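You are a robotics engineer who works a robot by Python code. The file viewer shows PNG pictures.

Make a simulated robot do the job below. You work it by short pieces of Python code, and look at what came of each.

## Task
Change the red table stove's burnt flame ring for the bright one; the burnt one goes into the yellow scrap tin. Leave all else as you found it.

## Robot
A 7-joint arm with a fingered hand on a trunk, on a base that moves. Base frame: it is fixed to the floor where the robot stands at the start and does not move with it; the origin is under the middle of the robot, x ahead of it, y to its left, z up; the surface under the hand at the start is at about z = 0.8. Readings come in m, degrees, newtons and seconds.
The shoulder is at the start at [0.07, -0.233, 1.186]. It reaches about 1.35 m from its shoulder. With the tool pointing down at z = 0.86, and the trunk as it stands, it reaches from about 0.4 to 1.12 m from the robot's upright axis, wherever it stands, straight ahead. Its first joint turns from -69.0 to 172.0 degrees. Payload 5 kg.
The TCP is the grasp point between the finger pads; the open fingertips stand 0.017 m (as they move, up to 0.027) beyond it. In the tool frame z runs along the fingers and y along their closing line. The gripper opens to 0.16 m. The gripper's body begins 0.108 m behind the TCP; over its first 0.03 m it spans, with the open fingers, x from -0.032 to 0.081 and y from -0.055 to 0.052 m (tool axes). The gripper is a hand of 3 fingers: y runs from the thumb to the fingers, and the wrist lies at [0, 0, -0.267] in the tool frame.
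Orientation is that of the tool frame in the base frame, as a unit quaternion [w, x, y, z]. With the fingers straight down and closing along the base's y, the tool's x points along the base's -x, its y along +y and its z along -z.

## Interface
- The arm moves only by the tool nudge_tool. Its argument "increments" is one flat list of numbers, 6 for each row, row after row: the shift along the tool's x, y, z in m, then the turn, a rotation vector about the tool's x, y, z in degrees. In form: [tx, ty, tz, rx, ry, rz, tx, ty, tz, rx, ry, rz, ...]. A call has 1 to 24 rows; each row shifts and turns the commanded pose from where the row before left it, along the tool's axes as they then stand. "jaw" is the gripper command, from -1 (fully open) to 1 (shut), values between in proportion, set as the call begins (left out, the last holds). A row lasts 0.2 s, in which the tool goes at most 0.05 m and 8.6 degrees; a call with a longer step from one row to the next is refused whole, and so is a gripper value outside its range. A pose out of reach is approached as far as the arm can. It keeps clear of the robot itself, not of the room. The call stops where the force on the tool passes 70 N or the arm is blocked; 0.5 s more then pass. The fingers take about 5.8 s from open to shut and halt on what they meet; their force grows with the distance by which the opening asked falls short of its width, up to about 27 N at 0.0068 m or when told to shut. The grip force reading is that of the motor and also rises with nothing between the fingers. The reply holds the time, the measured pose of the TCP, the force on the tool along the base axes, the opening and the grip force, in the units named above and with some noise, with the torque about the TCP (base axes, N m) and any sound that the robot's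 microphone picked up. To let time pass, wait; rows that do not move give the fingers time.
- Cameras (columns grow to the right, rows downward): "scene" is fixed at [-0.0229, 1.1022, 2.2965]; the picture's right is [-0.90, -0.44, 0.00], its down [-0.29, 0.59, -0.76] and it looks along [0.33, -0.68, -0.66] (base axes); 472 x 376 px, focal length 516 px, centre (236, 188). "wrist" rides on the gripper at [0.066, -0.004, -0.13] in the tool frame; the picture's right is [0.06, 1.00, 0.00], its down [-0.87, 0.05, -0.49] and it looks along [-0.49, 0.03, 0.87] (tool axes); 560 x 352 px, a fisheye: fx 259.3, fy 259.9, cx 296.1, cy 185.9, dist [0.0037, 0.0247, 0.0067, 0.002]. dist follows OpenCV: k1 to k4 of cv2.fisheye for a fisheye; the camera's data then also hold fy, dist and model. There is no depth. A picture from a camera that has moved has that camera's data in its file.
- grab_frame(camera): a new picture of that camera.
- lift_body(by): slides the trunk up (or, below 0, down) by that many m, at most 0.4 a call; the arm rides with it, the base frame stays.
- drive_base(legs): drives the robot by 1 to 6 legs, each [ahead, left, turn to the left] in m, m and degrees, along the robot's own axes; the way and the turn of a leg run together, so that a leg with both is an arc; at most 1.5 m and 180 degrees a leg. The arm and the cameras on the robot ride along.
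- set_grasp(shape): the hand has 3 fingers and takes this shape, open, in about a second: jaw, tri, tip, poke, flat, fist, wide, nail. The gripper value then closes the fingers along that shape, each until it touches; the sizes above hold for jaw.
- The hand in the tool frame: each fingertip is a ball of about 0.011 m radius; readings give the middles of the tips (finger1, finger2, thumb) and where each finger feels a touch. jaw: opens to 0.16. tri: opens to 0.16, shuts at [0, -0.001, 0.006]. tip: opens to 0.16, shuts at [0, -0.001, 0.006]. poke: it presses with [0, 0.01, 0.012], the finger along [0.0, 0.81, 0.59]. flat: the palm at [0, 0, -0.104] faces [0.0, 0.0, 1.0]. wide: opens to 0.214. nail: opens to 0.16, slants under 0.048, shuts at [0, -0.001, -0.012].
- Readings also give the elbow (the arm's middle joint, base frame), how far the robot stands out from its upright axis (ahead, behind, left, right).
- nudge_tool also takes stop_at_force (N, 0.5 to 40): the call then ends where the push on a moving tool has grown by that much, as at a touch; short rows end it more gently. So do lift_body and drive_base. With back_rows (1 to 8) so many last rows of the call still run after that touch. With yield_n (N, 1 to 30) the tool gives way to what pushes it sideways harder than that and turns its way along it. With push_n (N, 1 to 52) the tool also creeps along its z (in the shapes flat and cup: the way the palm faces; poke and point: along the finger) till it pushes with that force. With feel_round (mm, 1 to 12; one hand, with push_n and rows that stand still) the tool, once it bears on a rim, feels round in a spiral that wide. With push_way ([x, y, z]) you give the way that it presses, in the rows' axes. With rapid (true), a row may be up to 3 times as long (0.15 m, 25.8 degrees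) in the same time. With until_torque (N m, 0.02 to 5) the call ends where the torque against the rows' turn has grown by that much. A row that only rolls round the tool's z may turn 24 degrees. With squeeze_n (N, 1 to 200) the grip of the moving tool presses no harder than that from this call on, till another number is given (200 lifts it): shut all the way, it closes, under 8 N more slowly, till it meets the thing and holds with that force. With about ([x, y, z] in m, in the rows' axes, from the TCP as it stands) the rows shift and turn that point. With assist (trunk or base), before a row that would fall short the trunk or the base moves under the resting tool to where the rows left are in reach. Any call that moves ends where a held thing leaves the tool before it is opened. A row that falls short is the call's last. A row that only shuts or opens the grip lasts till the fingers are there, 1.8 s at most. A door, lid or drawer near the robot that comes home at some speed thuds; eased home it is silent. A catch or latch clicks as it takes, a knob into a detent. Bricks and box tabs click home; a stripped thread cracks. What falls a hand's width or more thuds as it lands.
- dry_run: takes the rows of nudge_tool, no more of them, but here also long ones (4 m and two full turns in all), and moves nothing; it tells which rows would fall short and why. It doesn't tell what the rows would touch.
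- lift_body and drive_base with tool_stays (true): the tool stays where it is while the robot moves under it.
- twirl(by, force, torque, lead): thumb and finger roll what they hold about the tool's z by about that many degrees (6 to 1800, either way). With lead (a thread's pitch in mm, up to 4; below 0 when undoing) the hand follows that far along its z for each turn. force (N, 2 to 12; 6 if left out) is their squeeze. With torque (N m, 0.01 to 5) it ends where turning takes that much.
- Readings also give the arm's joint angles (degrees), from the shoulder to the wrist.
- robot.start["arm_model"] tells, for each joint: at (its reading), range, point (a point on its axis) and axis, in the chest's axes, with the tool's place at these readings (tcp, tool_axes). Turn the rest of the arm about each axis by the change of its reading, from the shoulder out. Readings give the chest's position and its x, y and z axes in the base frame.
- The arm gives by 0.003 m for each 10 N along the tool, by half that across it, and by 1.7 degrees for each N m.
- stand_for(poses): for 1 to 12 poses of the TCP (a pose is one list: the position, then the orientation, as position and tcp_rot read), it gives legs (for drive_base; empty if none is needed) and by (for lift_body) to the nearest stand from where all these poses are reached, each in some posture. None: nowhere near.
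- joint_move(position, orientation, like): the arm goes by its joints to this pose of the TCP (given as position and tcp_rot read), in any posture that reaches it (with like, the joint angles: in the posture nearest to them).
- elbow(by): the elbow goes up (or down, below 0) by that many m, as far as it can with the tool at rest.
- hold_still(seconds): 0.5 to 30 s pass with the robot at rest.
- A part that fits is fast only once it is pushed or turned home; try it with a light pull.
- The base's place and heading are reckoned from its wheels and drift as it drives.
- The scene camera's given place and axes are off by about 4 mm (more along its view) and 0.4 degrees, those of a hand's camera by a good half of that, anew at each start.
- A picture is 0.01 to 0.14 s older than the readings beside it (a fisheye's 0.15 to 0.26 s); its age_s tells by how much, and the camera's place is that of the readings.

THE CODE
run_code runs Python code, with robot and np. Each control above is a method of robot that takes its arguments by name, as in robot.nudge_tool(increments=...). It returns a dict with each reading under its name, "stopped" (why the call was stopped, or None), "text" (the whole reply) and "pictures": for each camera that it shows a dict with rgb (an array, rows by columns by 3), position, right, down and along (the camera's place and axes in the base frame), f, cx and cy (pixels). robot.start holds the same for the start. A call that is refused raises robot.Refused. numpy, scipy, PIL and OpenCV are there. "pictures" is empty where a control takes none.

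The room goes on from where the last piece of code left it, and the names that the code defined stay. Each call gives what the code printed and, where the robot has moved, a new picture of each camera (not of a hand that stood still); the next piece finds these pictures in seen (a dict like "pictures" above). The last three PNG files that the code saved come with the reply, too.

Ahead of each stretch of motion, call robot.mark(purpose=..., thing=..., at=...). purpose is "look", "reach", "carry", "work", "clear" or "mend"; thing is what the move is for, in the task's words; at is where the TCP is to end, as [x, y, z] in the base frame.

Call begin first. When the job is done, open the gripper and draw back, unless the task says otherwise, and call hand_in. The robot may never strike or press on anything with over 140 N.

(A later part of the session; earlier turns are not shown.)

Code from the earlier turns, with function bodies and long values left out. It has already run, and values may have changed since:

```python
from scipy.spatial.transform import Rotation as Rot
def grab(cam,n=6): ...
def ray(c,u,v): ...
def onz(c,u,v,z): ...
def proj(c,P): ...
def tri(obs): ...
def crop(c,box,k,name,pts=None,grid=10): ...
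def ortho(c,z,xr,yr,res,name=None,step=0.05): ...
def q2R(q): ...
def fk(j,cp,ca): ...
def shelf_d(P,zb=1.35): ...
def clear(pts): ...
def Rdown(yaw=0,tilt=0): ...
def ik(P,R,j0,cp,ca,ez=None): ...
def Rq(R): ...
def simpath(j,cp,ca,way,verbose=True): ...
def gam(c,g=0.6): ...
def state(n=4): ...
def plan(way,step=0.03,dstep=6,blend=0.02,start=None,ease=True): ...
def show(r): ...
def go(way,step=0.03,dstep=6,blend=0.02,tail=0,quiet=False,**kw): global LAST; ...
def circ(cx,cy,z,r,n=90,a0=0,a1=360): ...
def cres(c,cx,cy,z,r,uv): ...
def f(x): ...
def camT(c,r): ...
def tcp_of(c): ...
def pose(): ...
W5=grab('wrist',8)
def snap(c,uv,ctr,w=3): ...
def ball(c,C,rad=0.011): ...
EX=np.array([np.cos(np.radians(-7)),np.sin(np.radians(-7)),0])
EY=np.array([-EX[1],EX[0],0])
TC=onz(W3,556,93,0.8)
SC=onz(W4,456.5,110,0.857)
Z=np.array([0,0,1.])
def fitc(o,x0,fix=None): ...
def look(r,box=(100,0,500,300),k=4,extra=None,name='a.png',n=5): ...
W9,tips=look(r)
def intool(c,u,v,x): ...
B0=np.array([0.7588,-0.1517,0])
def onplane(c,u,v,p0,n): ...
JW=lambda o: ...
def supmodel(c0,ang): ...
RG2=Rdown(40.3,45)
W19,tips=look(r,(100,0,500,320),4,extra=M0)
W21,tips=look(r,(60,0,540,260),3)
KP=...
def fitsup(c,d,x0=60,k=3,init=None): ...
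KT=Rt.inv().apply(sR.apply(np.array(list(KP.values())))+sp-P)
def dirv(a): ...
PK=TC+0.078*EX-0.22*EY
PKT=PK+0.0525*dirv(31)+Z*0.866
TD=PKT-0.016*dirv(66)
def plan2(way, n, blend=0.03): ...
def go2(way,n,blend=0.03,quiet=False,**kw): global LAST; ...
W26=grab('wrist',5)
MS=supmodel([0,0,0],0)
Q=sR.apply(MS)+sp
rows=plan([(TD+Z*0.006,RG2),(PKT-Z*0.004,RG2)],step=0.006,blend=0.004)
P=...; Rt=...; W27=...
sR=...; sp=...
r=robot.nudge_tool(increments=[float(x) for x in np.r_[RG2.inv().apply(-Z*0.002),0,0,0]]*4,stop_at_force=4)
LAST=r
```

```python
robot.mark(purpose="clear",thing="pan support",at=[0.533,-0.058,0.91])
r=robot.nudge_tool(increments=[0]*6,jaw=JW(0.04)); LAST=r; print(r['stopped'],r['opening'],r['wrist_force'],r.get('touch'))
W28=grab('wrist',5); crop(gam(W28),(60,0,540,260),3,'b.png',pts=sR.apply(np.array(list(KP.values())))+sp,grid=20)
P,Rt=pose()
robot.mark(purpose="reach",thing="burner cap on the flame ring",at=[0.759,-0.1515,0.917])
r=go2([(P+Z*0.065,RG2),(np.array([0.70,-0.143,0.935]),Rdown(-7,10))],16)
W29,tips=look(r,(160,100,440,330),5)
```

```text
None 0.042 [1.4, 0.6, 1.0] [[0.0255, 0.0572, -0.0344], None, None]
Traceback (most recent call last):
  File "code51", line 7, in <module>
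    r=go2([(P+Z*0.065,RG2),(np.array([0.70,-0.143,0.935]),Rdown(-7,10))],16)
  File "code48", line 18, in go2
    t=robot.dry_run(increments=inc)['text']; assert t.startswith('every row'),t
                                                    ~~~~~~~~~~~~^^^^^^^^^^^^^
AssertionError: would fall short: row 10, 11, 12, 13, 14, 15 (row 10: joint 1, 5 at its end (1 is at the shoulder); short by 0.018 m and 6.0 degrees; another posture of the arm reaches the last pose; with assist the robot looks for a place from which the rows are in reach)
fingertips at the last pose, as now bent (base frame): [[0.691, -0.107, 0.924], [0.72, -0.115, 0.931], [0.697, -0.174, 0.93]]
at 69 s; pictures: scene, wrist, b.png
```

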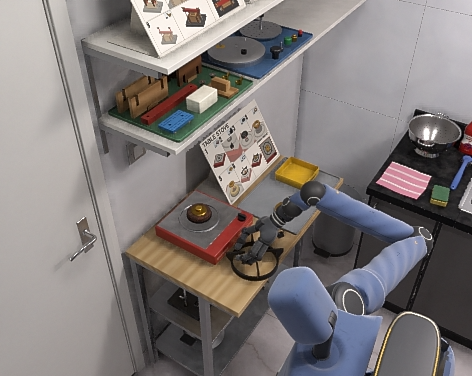

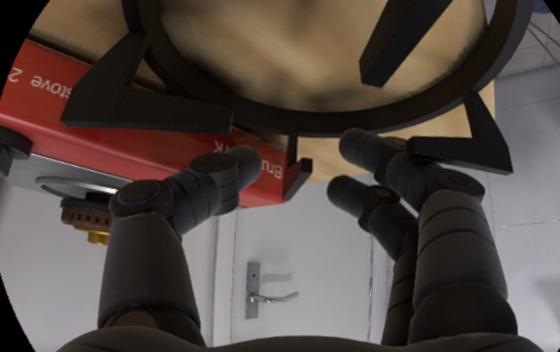

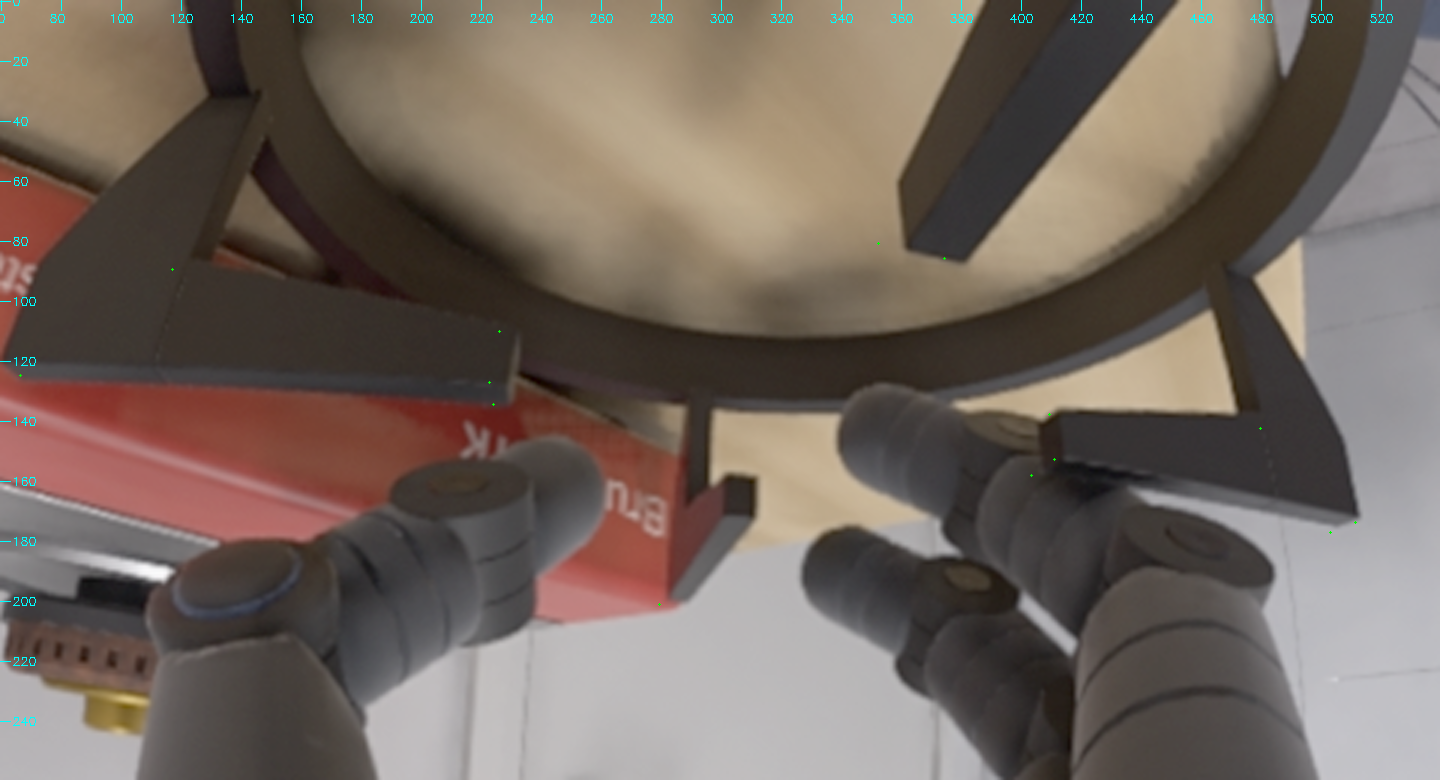

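```python
P,Rt=pose(); r=LAST
for nm,way in [('fwd first',[(P+Z*0.075,RG2),(np.array([0.68,-0.12,0.95]),Rdown(25,40)),(np.array([0.72,-0.146,0.94]),Rdown(-7,12))]),
               ('rot first',[(P+Z*0.05,RG2),(np.array([0.56,-0.10,0.93]),Rdown(15,12)),(np.array([0.70,-0.143,0.935]),Rdown(-7,10))]),
               ('rot first2',[(P+Z*0.05,RG2),(np.array([0.56,-0.14,0.93]),Rdown(0,15)),(np.array([0.70,-0.143,0.935]),Rdown(-7,10))]),
               ('keep yaw',[(P+Z*0.06,RG2),(np.array([0.70,-0.15,0.935]),Rdown(30,10))])]:
    rows=plan2(way,18); print(nm,robot.dry_run(increments=[float(x) for x in rows.ravel()])['text'].split('\n')[0])
ja,e=ik(P+Z*0.08,RG2,np.array(r['joint angles']),r['chest position'],r['chest axes'])
jb,e=ik(np.array([0.68,-0.142,0.94]),Rdown(-7,12),np.array([-20,118,20,112,-72,15,42.]),r['chest position'],r['chest axes']); print(ja,jb)
for s_ in np.linspace(0,1,9):
    pts,T=fk(ja+(jb-ja)*s_,r['chest position'],r['chest axes']); print(pts[-1],T[:,2].round(2),pts[3].round(2),clear(pts))
```

```text
fwd first every row is in reach
rot first would fall short: row 8, 9, 10, 11, 14 (row 8: joint 1, 5 at its end (1 is at the shoulder); short by 0.009 m and 7.0 degrees; another posture of the arm reaches the last pose; with assist the robot looks for a place from which the rows are in reach)
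rot first2 would fall short: row 8, 9, 10, 11, 12, 14, 16, 18 (row 8: joint 1, 5 at its end (1 is at the shoulder); short by 0.004 m and 2.0 degrees; another posture of the arm reaches the last pose; with assist the robot looks for a place from which the rows are in reach)
keep yaw would fall short: row 11, 12, 13, 14, 15, 16, 17 (row 11: joint 1, 5 at its end (1 is at the shoulder); short by 0.011 m and 3.0 degrees; another posture of the arm reaches the last pose; with assist the robot looks for a place from which the rows are in reach)
[-45.4715  68.5146  78.814  134.368  -77.6606  19.7052  -6.093 ] [-14.7034 114.9421  19.9673 113.6463 -73.7993  15.5073  43.1749]
[ 0.5339 -0.0585  0.9408] [ 0.54  0.46 -0.71] [-0.01 -0.33  0.96] {'elb': 0.662, 'fore': 0.288, 'ball': 0.288}
[ 0.5655 -0.0415  0.9352] [ 0.48  0.47 -0.74] [ 0.04 -0.34  0.99] {'elb': 0.604, 'fore': 0.24, 'ball': 0.24}
[ 0.5931 -0.0293  0.929 ] [ 0.42  0.46 -0.78] [ 0.09 -0.35  1.03] {'elb': 0.548, 'fore': 0.197, 'ball': 0.197}
[ 0.6169 -0.0238  0.9227] [ 0.37  0.42 -0.83] [ 0.12 -0.36  1.07] {'elb': 0.494, 'fore': 0.159, 'ball': 0.159}
[ 0.6372 -0.0268  0.9173] [ 0.32  0.37 -0.87] [ 0.16 -0.35  1.11] {'elb': 0.444, 'fore': 0.126, 'ball': 0.126}
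[ 0.654  -0.0397  0.9144] [ 0.28  0.29 -0.91] [ 0.18 -0.35  1.16] {'elb': 0.401, 'fore': 0.098, 'ball': 0.098}
[ 0.6673 -0.0632  0.9157] [ 0.25  0.2  -0.95] [ 0.2  -0.33  1.21] {'elb': 0.368, 'fore': 0.073, 'ball': 0.073}
[ 0.6763 -0.0975  0.9236] [ 0.23  0.09 -0.97] [ 0.21 -0.32  1.26] {'elb': 0.347, 'fore': 0.05, 'ball': 0.05}
[ 0.68  -0.142  0.94 ] [ 0.21 -0.03 -0.98] [ 0.21 -0.3   1.32] {'elb': 0.341, 'fore': 0.028, 'ball': 0.028}
at 69 s; pictures: scene, wrist
```

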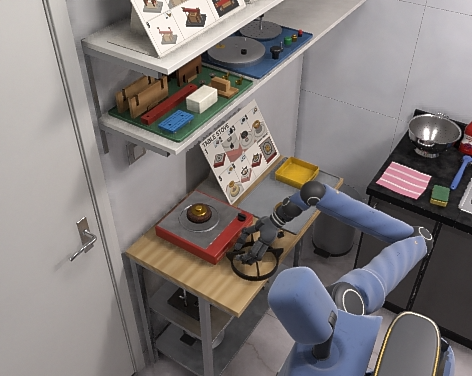

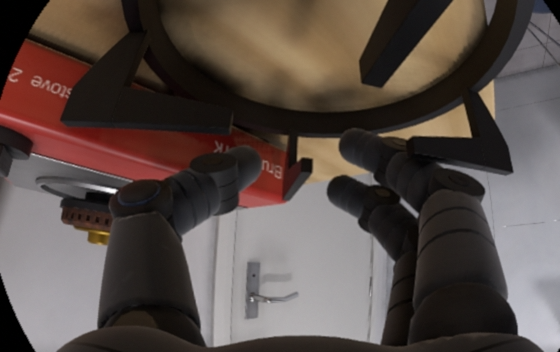

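```python
r=go2([(P+Z*0.075,RG2),(np.array([0.68,-0.12,0.95]),Rdown(25,40)),(np.array([0.72,-0.146,0.94]),Rdown(-7,12))],18)
CAPM=np.concatenate([circ(0.7588,-0.1517,z,r_) for z,r_ in [(0.9005,0.031),(0.9131,0.0129),(0.895,0.0473)]])
W29,tips=look(r,(200,120,400,300),7,extra=CAPM)
crop(gam(W27,0.5),(50,170,150,255),14,'b.png')
crop(gam(W21),(190,0,420,135),6,'c.png')
```

```text
clock: 73.5
position: [0.72, -0.1455, 0.9393]
tcp_rot: [0.102, 0.059, 0.993, -0.005]
wrist_force: [-0.9, -0.2, -0.5]
moment: [0.0, -0.01, 0.0]
opening: 0.0411
grip_force: 0.0
shape: wide
fingertips: [[0.0148, 0.0316, 0.0064], [-0.0144, 0.0299, 0.0054], [-0.0004, -0.0315, 0.0037]]
joint angles: [-30.6, 111.4, 40.7, 108.7, -82.3, 12.2, 40.7]
elbow: [0.2567, -0.3114, 1.2668]
joints allow a turn about the tool's z of: [130.0, -210.0]
robot x, y, heading: [0.0389, 0.4402, 0.5]
chest position: [0.0415, 0.4324, 1.085]
shelf {'elb': 0.301, 'fore': 0.011, 'ball': 0.011} stopped None
tcp [ 0.7202 -0.1462  0.9391] [ -0.74 -11.86  -6.59]
[[ 0.7108 -0.1133  0.9297]
 [ 0.7388 -0.1183  0.9367]
 [ 0.7177 -0.1776  0.9356]]
at 74 s; pictures: scene, wrist, a.png, b.png, c.png
```

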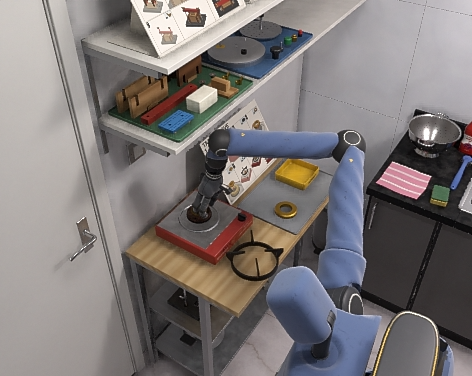

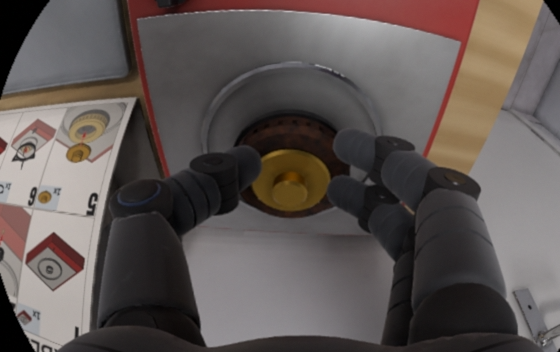

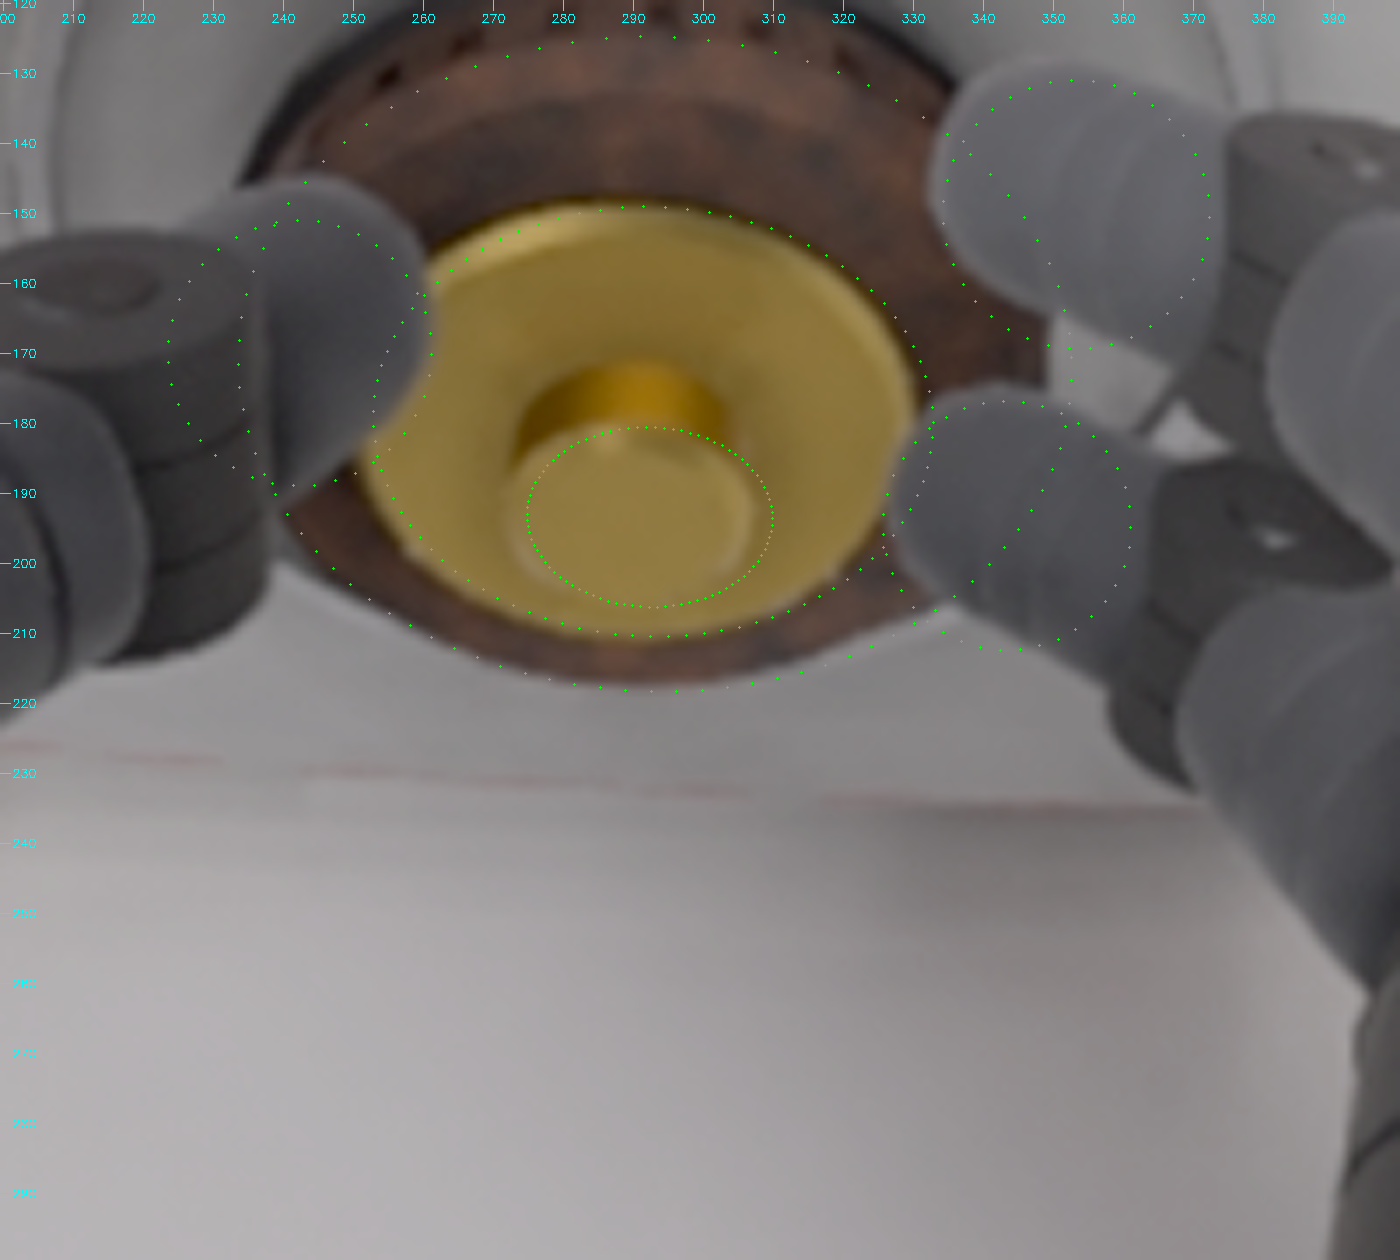

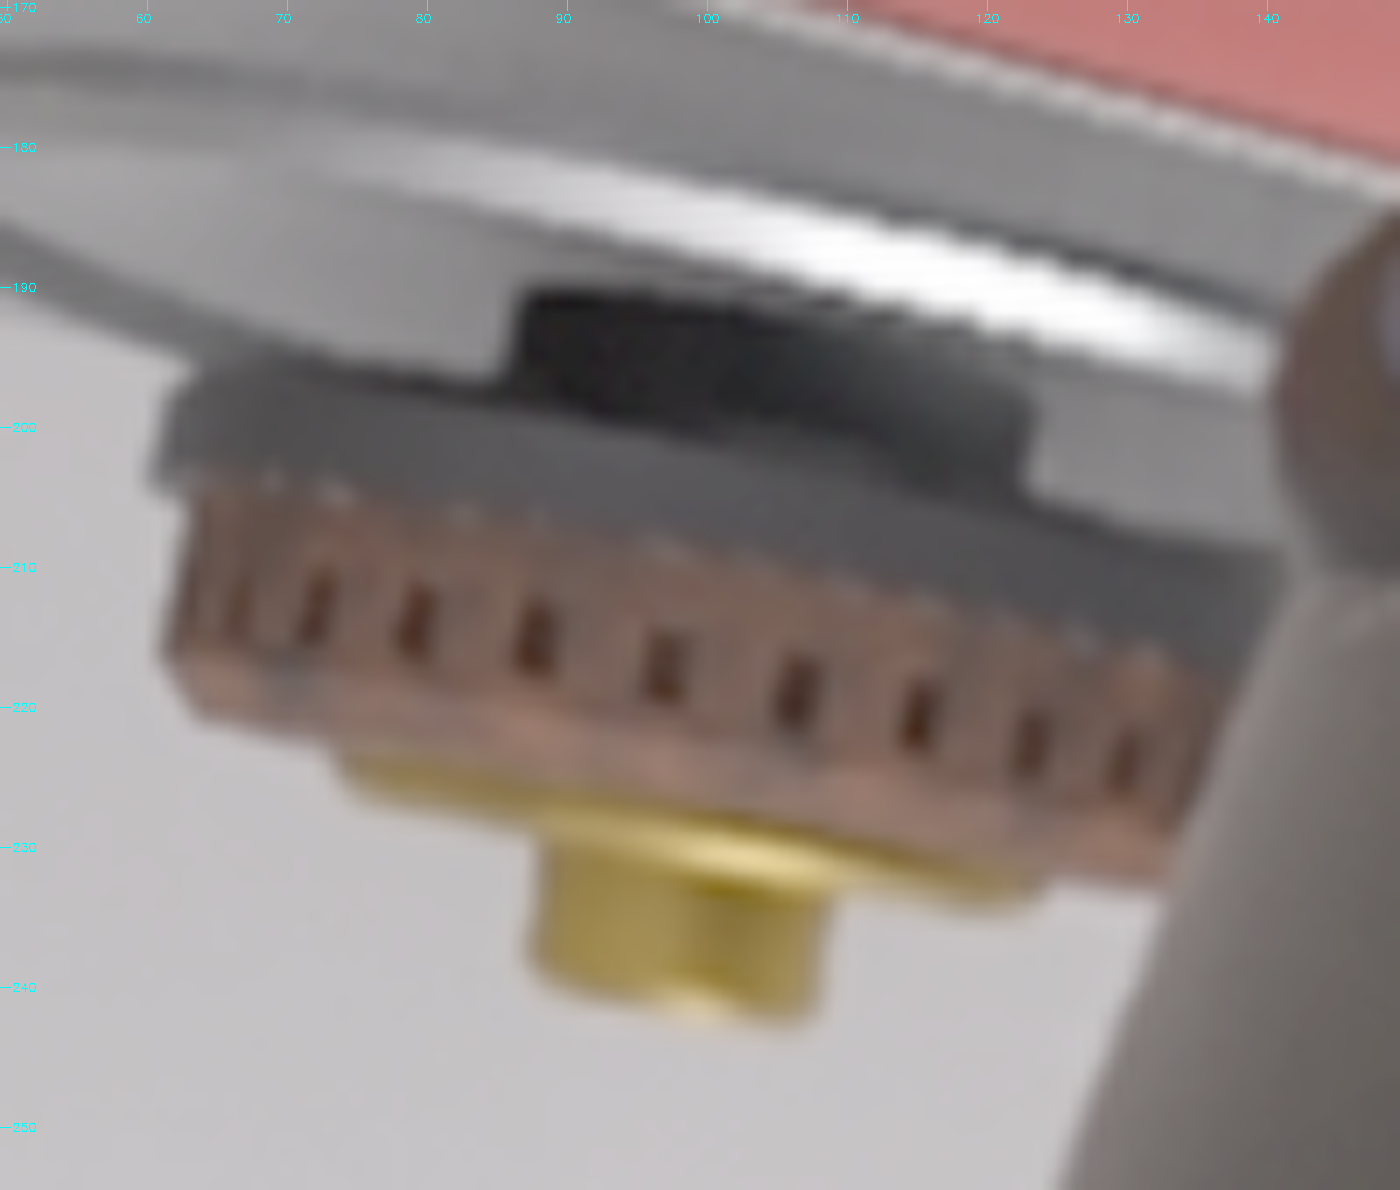

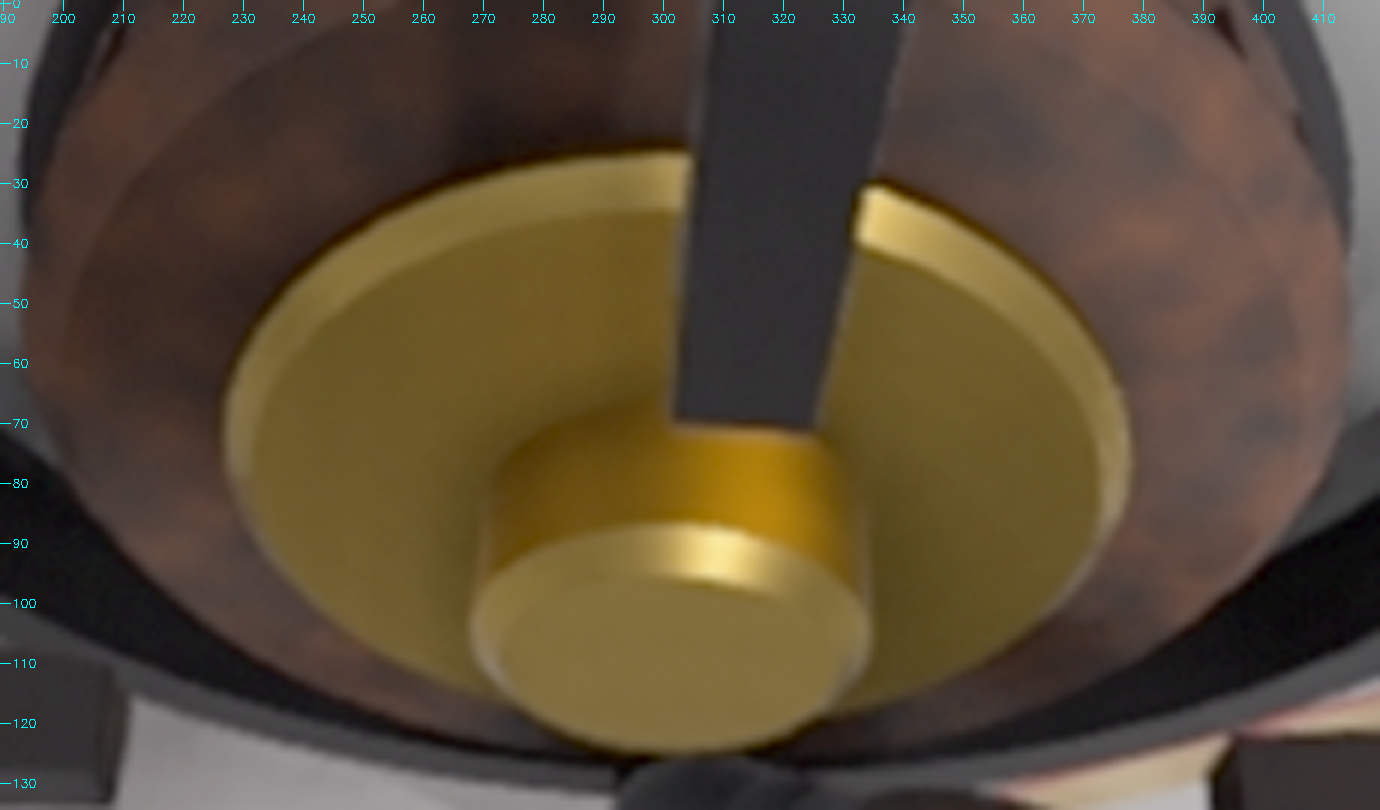

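```python
kc=onz(W29,290,193.3,0.9131); print(kc,onz(W5,296.6,192.3,0.9131),onz(W9,296.7,183.5,0.9131),onz(W19,298.3,46.5,0.9131))
def zon(c,u,v):
    d=ray(c,u,v); o=c['position']; t=((B0-o)[:2]@d[:2])/(d[:2]@d[:2]); return (o+t*d)
print('knob top',zon(W27,97.5,241.7),'disc top',zon(W27,98.5,231),'ring top',zon(W27,98.5,227))
CAP=np.array([0.7592,-0.1523,0])
RC=Rdown(-7,2)
CG=CAP-0.0025*EY+Z*0.9185
r=go([(CG+Z*0.014,RC),(CG+Z*0.006,RC)],step=0.015,dstep=4,blend=0.006,jaw=JW(0.030))
W30,tips=look(r,(200,100,400,260),7,extra=CAPM)
```

```text
[ 0.758  -0.1534  0.9131] [ 0.7578 -0.1518  0.9131] [ 0.7575 -0.1519  0.9131] [ 0.7592 -0.1531  0.9131]
knob top [ 0.7588 -0.1531  0.9148] disc top [ 0.7588 -0.1536  0.9027] ring top [ 0.7588 -0.1542  0.8982]
clock: 75.1
position: [0.7587, -0.1534, 0.925]
tcp_rot: [0.017, 0.062, 0.998, -0.002]
wrist_force: [0.1, -0.3, 0.0]
moment: [0.03, 0.01, 0.01]
opening: 0.0293
grip_force: 0.0
shape: wide
fingertips: [[0.0144, 0.0266, 0.0064], [-0.015, 0.025, 0.0061], [-0.0006, -0.027, 0.0049]]
joint angles: [-32.9, 125.0, 28.8, 97.3, -75.1, 25.8, 37.1]
elbow: [0.3244, -0.244, 1.3489]
joints allow a turn about the tool's z of: [130.0, -220.0]
robot x, y, heading: [0.0388, 0.4402, 0.5]
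chest position: [0.0418, 0.4327, 1.0849]
shelf {'elb': 0.23, 'fore': 0.005, 'ball': 0.022} stopped None
tcp [ 0.7597 -0.1537  0.9241] [-0.3  -1.82 -7.06]
[[ 0.7489 -0.1256  0.9171]
 [ 0.7778 -0.1308  0.9184]
 [ 0.7571 -0.1806  0.9193]]
at 75 s; pictures: scene, wrist, a.png
```

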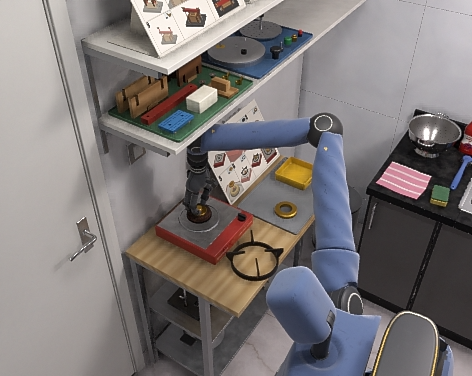

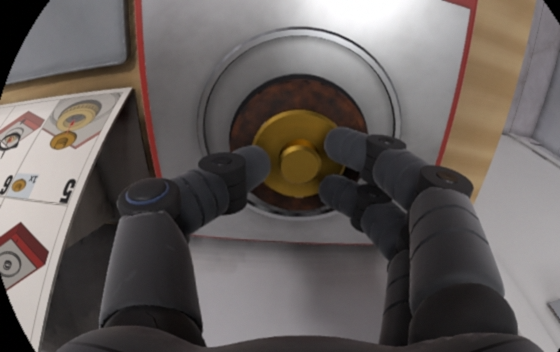

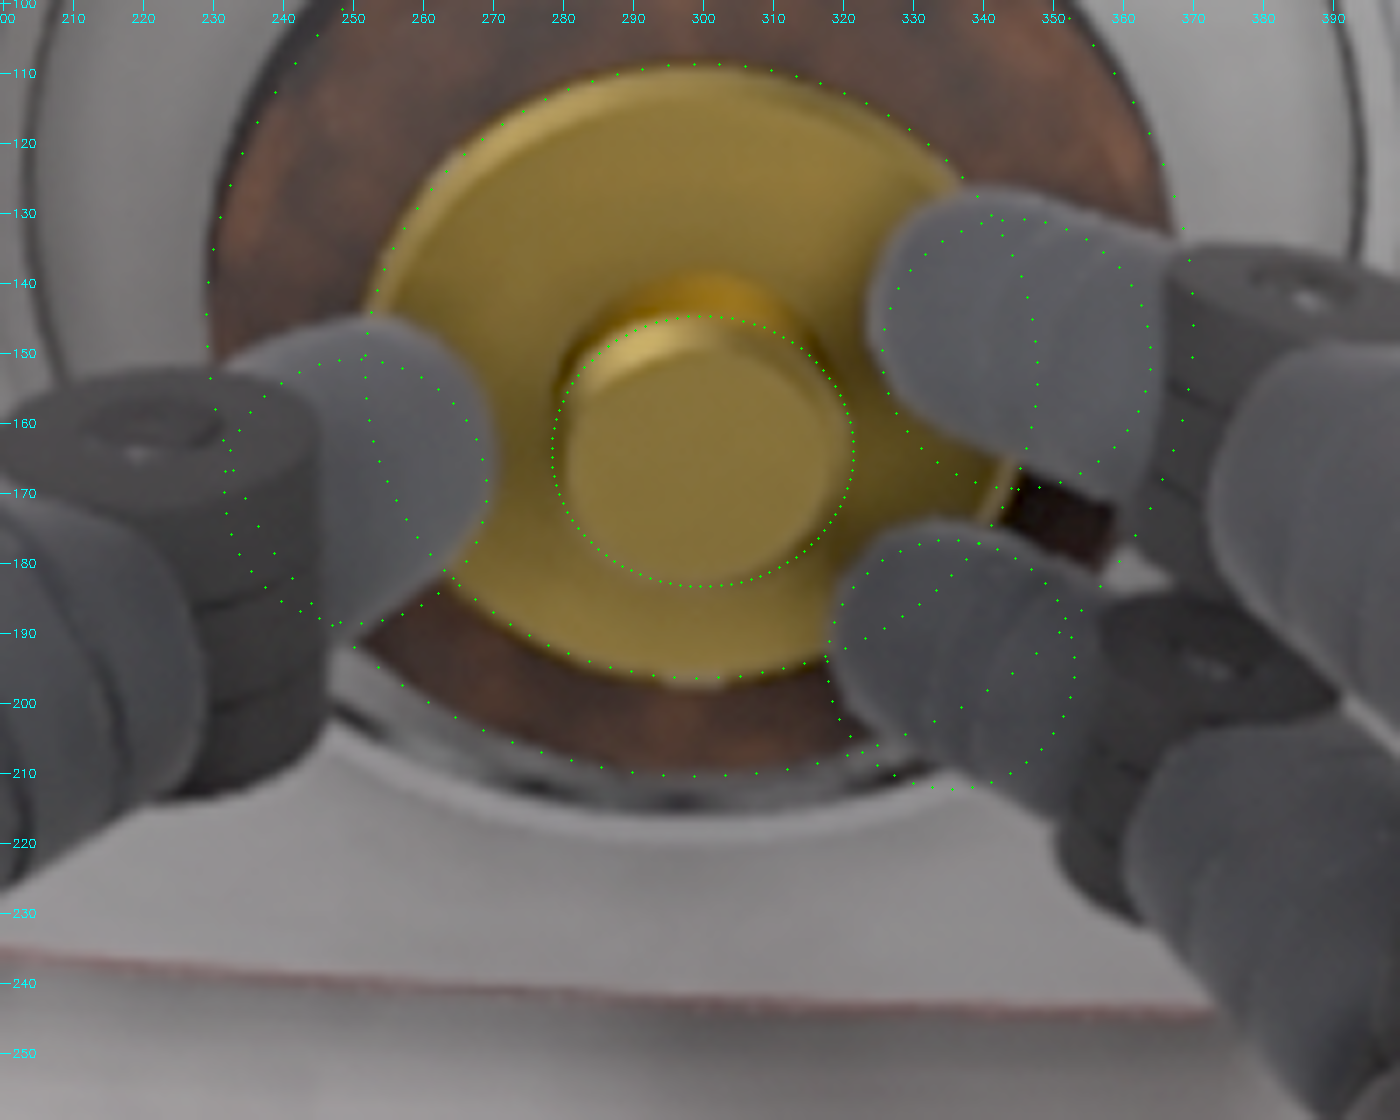

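```python
P,Rt=pose()
r=go([(np.array([P[0],P[1]-0.0007,0.9155]),Rdown(-7,1))],step=0.002,stop_at_force=3)
r=robot.nudge_tool(increments=[0]*12,jaw=1,squeeze_n=14); LAST=r; show(r)
W31,tips=look(r,(200,100,400,260),7,extra=CAPM); CP,CRt=tcp_of(W31)
```

```text
clock: 76.2
position: [0.759, -0.1534, 0.9247]
tcp_rot: [0.017, 0.062, 0.998, -0.002]
wrist_force: [0.2, 0.3, 0.2]
moment: [0.02, 0.01, 0.02]
opening: 0.0295
grip_force: 0.1
shape: wide
fingertips: [[0.0144, 0.0266, 0.0064], [-0.015, 0.025, 0.0061], [-0.0006, -0.027, 0.0049]]
touch: [[0.0183, 0.0244, 0.0194], -, -]
joint angles: [-31.8, 126.1, 26.3, 97.5, -73.1, 26.8, 37.7]
elbow: [0.3251, -0.2381, 1.3589]
joints allow a turn about the tool's z of: [130.0, -220.0]
robot x, y, heading: [0.0389, 0.4402, 0.5]
chest position: [0.042, 0.4328, 1.0846]
stopped in row 3: the force on the tool changed by as much as was asked; the commanded pose now lies on the row's line, as far along as the tool got
shelf {'elb': 0.231, 'fore': 0.003, 'ball': 0.023} stopped stopped in row 3: the force on the tool changed by as much as was asked; the commanded pose now lies on the row's line, as far along as the tool got
clock: 77.8
position: [0.7585, -0.1549, 0.9275]
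tcp_rot: [0.017, 0.062, 0.998, -0.003]
wrist_force: [-0.3, -2.1, 6.4]
mean force: [0.04, -0.46, 2.27]
moment: [-0.01, -0.01, -0.01]
opening: 0.013
grip_force: 5.5
shape: wide
fingertips: [[0.0145, 0.0137, 0.0048], [-0.0146, 0.016, 0.0057], [0.0006, -0.0162, 0.0038]]
touch: [[0.0098, 0.0105, 0.0107], [-0.0102, 0.011, 0.0111], [-0.0011, -0.0101, 0.0112]]
joint angles: [-31.7, 126.2, 26.3, 97.4, -73.2, 26.8, 37.6]
elbow: [0.3238, -0.2363, 1.3593]
joints allow a turn about the tool's z of: [130.0, -220.0]
robot x, y, heading: [0.0389, 0.4401, 0.5]
chest position: [0.0432, 0.4323, 1.0835]
shelf {'elb': 0.23, 'fore': 0.002, 'ball': 0.022} stopped None
tcp [ 0.759  -0.1541  0.9269] [-0.3  -2.02 -7.06]
[[ 0.7465 -0.1388  0.9215]
 [ 0.7757 -0.1401  0.9217]
 [ 0.7566 -0.1702  0.9231]]
at 78 s; pictures: scene, wrist, a.png
```

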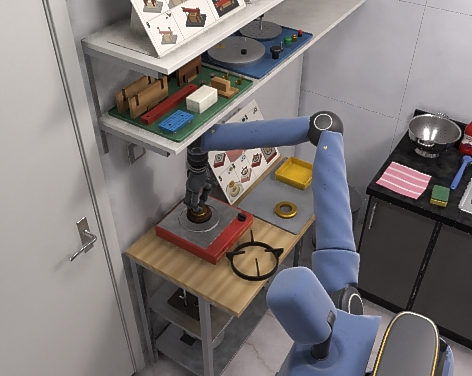

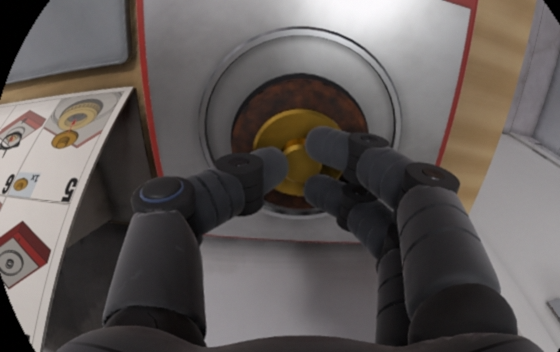

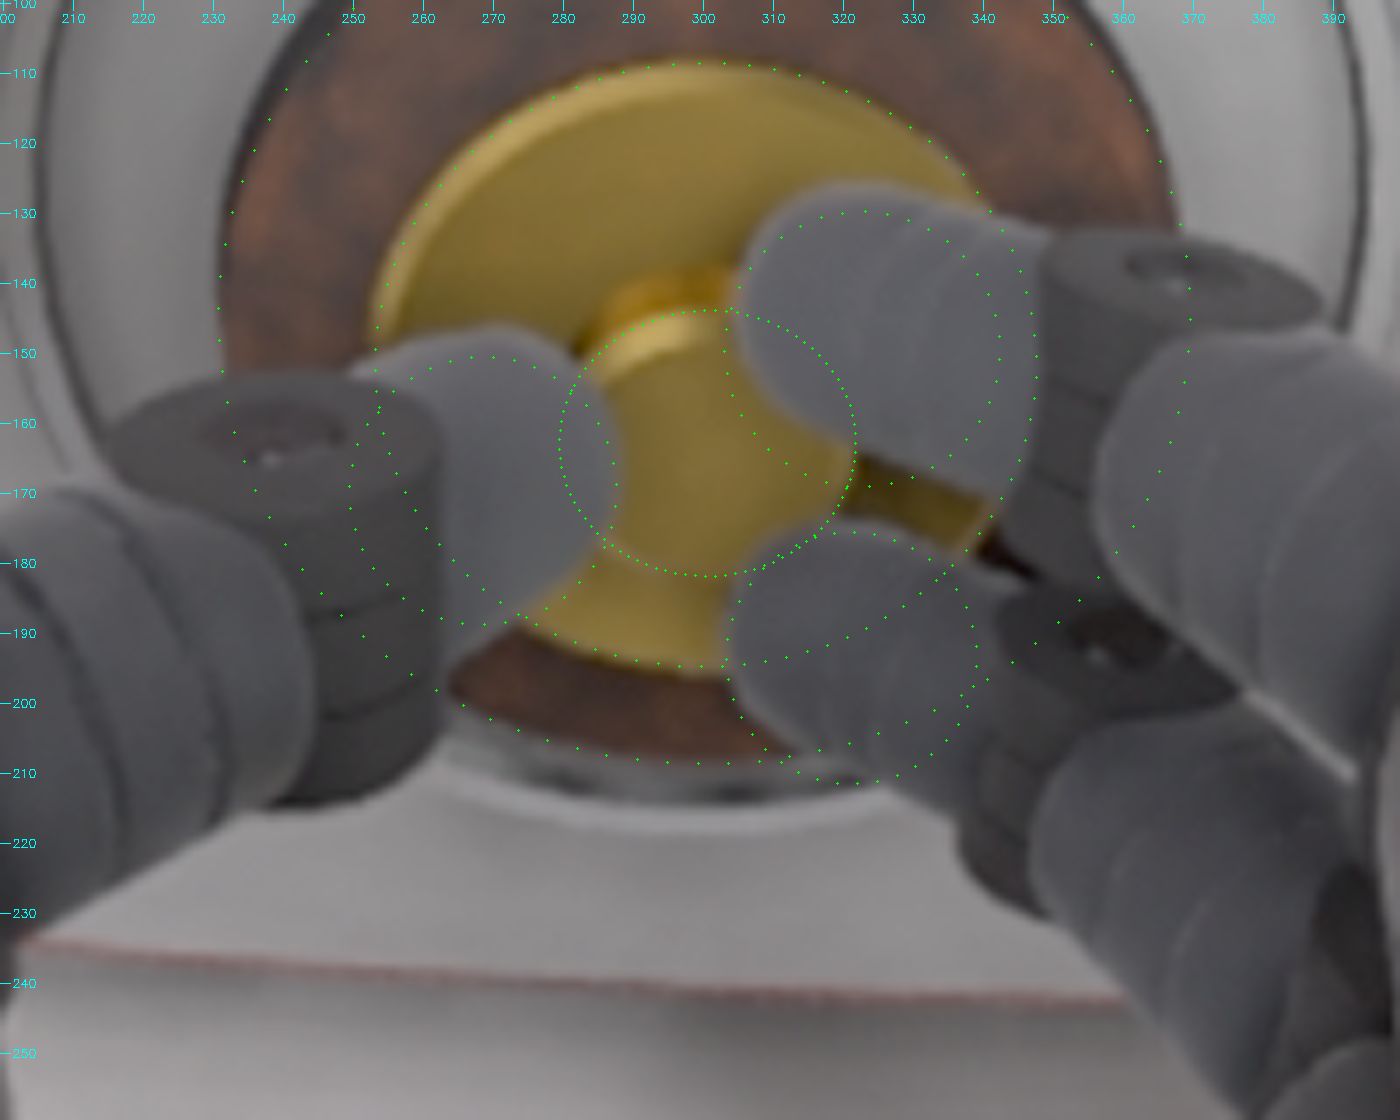

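```python
robot.mark(purpose="mend",thing="burner cap on the flame ring",at=[0.759,-0.152,0.905])
r=robot.nudge_tool(increments=[0,0,-0.005,0,0,0]*2,jaw=JW(0.04)); LAST=r; print(r['stopped'],r['position'],r['opening'])
r=robot.set_grasp(shape='nail'); LAST=r; show(r)
JJ=lambda o:1-2*o/0.16
```

```text
None [0.7595, -0.1532, 0.9333] 0.0398
clock: 79.9
position: [0.7596, -0.1533, 0.9332]
tcp_rot: [0.017, 0.062, 0.998, -0.002]
wrist_force: [0.4, -0.2, 0.6]
moment: [-0.01, 0.01, 0.01]
opening: 0.1523
grip_force: 0.1
shape: nail
fingertips: [[0.0149, 0.0887, 0.0071], [-0.0153, 0.0886, 0.0066], [0.0006, -0.0903, 0.0049]]
joint angles: [-29.7, 128.1, 22.8, 97.8, -70.7, 28.7, 38.4]
elbow: [0.3214, -0.2243, 1.3801]
robot x, y, heading: [0.0389, 0.4402, 0.5]
chest position: [0.042, 0.4325, 1.0843]
shelf {'elb': 0.235, 'fore': -0.005, 'ball': 0.017} stopped None
at 80 s; pictures: scene, wrist
```

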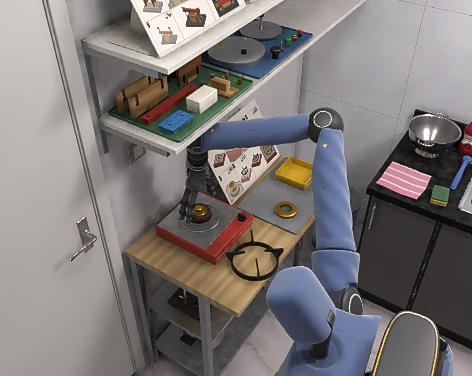

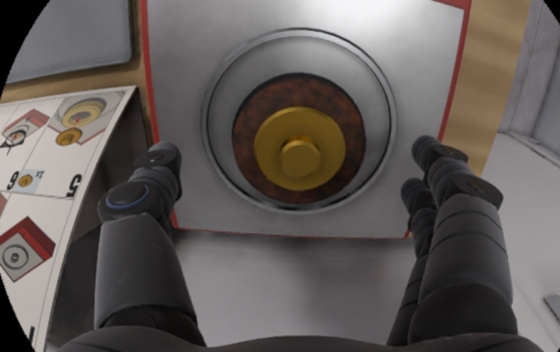

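```python
r=go([(np.array([0.759,-0.1518,0.932]),Rdown(-7,0))],step=0.002,dstep=1,tail=17,jaw=JJ(0.038))
W32,tips=look(r,(140,60,500,300),4,extra=CAPM)
crop(gam(grab('scene',5)),(150,160,260,250),10,'b.png')
```

```text
clock: 84.4
position: [0.7579, -0.1513, 0.933]
tcp_rot: [-0.002, 0.063, 0.998, 0.003]
wrist_force: [-0.4, 0.7, 0.0]
mean force: [-0.05, -0.08, 0.0]
moment: [0.0, 0.0, -0.03]
opening: 0.0381
grip_force: 0.1
shape: nail
fingertips: [[0.0153, 0.0289, -0.0119], [-0.015, 0.0282, -0.0113], [-0.0002, -0.0313, -0.0128]]
joint angles: [-30.9, 129.4, 22.8, 96.2, -71.4, 31.3, 37.3]
elbow: [0.3324, -0.2167, 1.3842]
joints allow a turn about the tool's z of: [130.0, -220.0]
robot x, y, heading: [0.0389, 0.4402, 0.5]
chest position: [0.0421, 0.4326, 1.0843]
shelf {'elb': 0.225, 'fore': -0.008, 'ball': 0.017} stopped None
tcp [ 0.7584 -0.1518  0.9342] [ 0.22  0.3  -7.01]
[[ 0.7468 -0.1213  0.9463]
 [ 0.7768 -0.1257  0.9456]
 [ 0.7548 -0.1829  0.9469]]
at 84 s; pictures: scene, wrist, a.png, b.png
```

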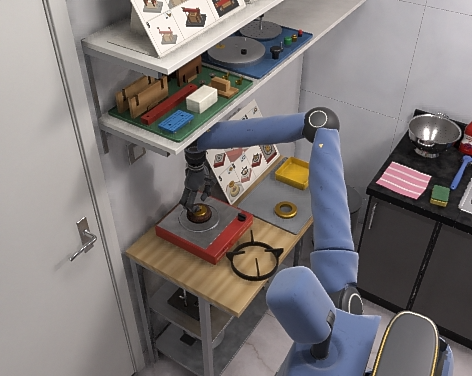

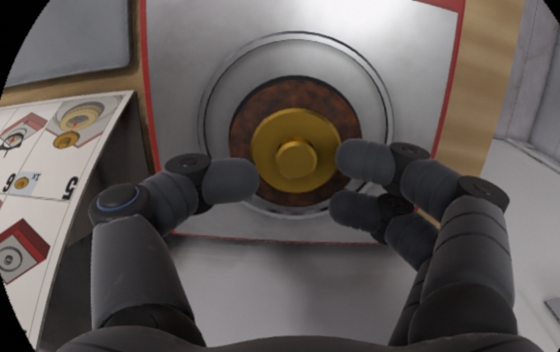

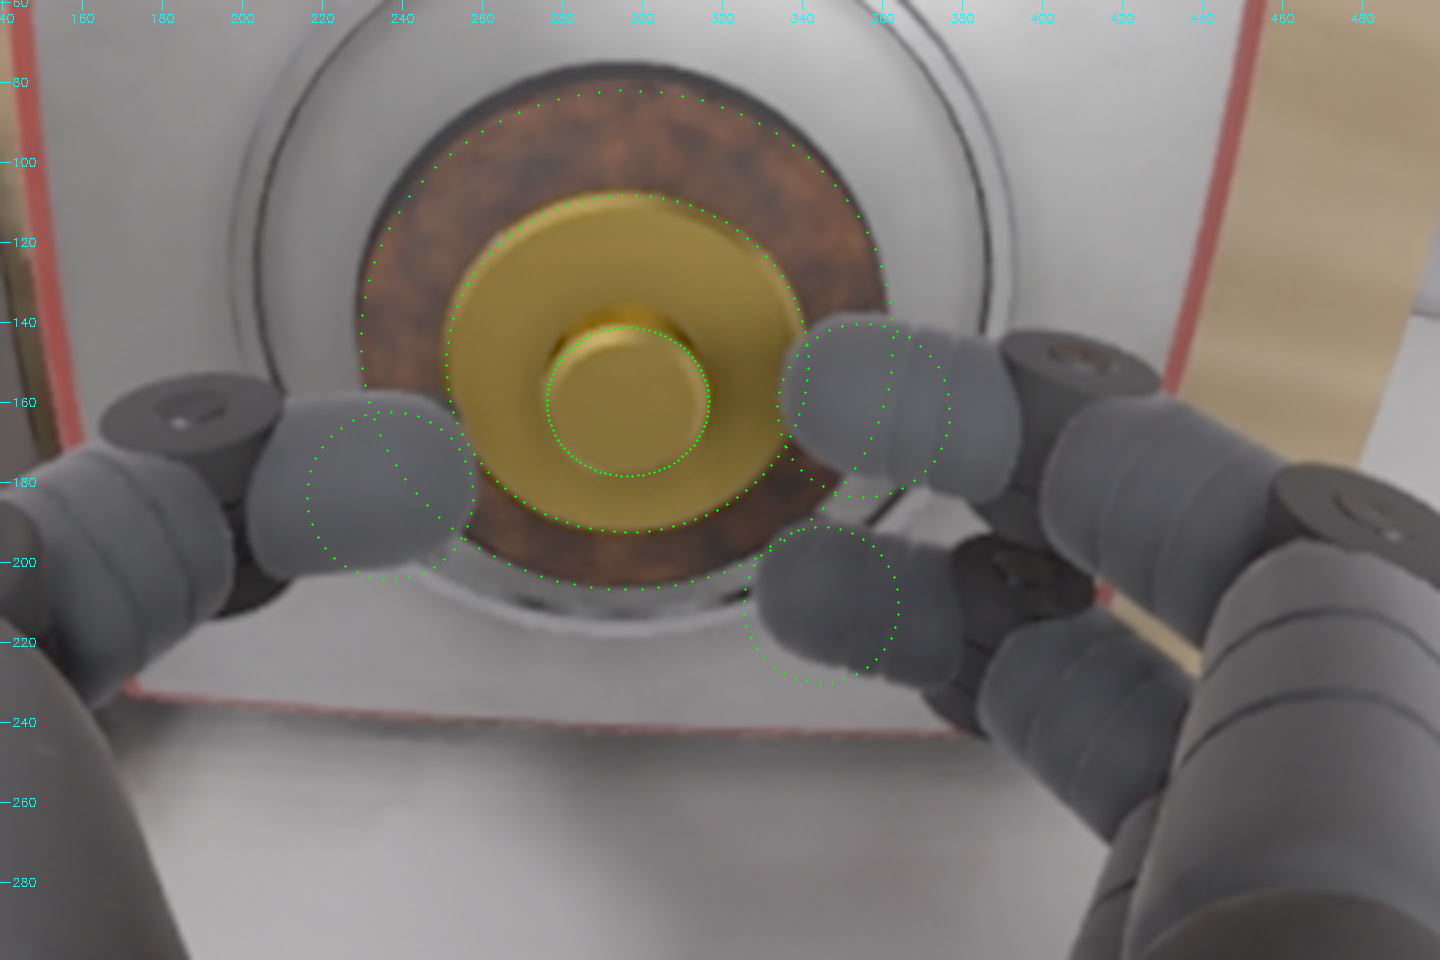

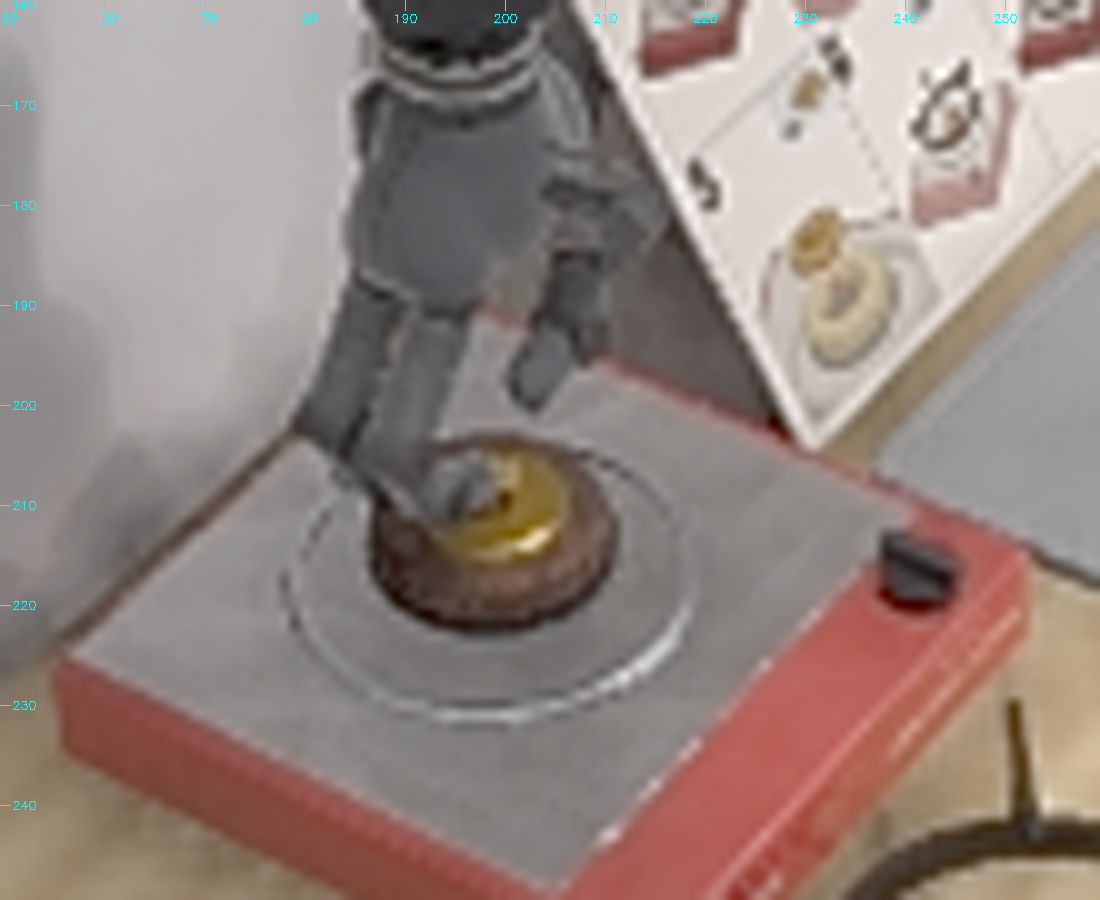

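```python
robot.mark(purpose="reach",thing="burner cap on the flame ring",at=[0.7589,-0.1531,0.903])
r=go([(np.array([0.7589,-0.1531,0.909]),Rdown(-7,0))],step=0.008,jaw=JJ(0.033),quiet=True)
r=robot.nudge_tool(increments=[0]*30,push_n=3); LAST=r; show(r)
W33,tips=look(r,(180,100,440,290),5,extra=CAPM)
```

```text
clock: 87.2
position: [0.7588, -0.1539, 0.904]
tcp_rot: [0.0, 0.06, 0.998, 0.0]
wrist_force: [0.4, 0.7, 2.9]
mean force: [0.26, 0.38, 1.11]
moment: [0.06, -0.01, 0.0]
opening: 0.0325
grip_force: 0.0
shape: nail
fingertips: [[0.0147, 0.0272, -0.0114], [-0.0153, 0.0269, -0.0119], [-0.0002, -0.0274, -0.0125]]
touch: [[0.015, 0.0197, -0.0013], [-0.0156, 0.0199, -0.0019], [-0.0002, -0.0259, -0.0008]]
joint angles: [-32.6, 128.5, 22.5, 97.1, -69.3, 29.0, 38.4]
elbow: [0.3401, -0.224, 1.3707]
joints allow a turn about the tool's z of: [130.0, -220.0]
robot x, y, heading: [0.0389, 0.4402, 0.5]
chest position: [0.0418, 0.4329, 1.0843]
shelf {'elb': 0.219, 'fore': 0.013, 'ball': 0.045} stopped None
tcp [ 0.7596 -0.1537  0.9036] [-0.13 -0.   -7.1 ]
[[ 0.7484 -0.1249  0.9149]
 [ 0.7781 -0.1289  0.9154]
 [ 0.7564 -0.1809  0.9161]]
at 87 s; pictures: scene, wrist, a.png
```

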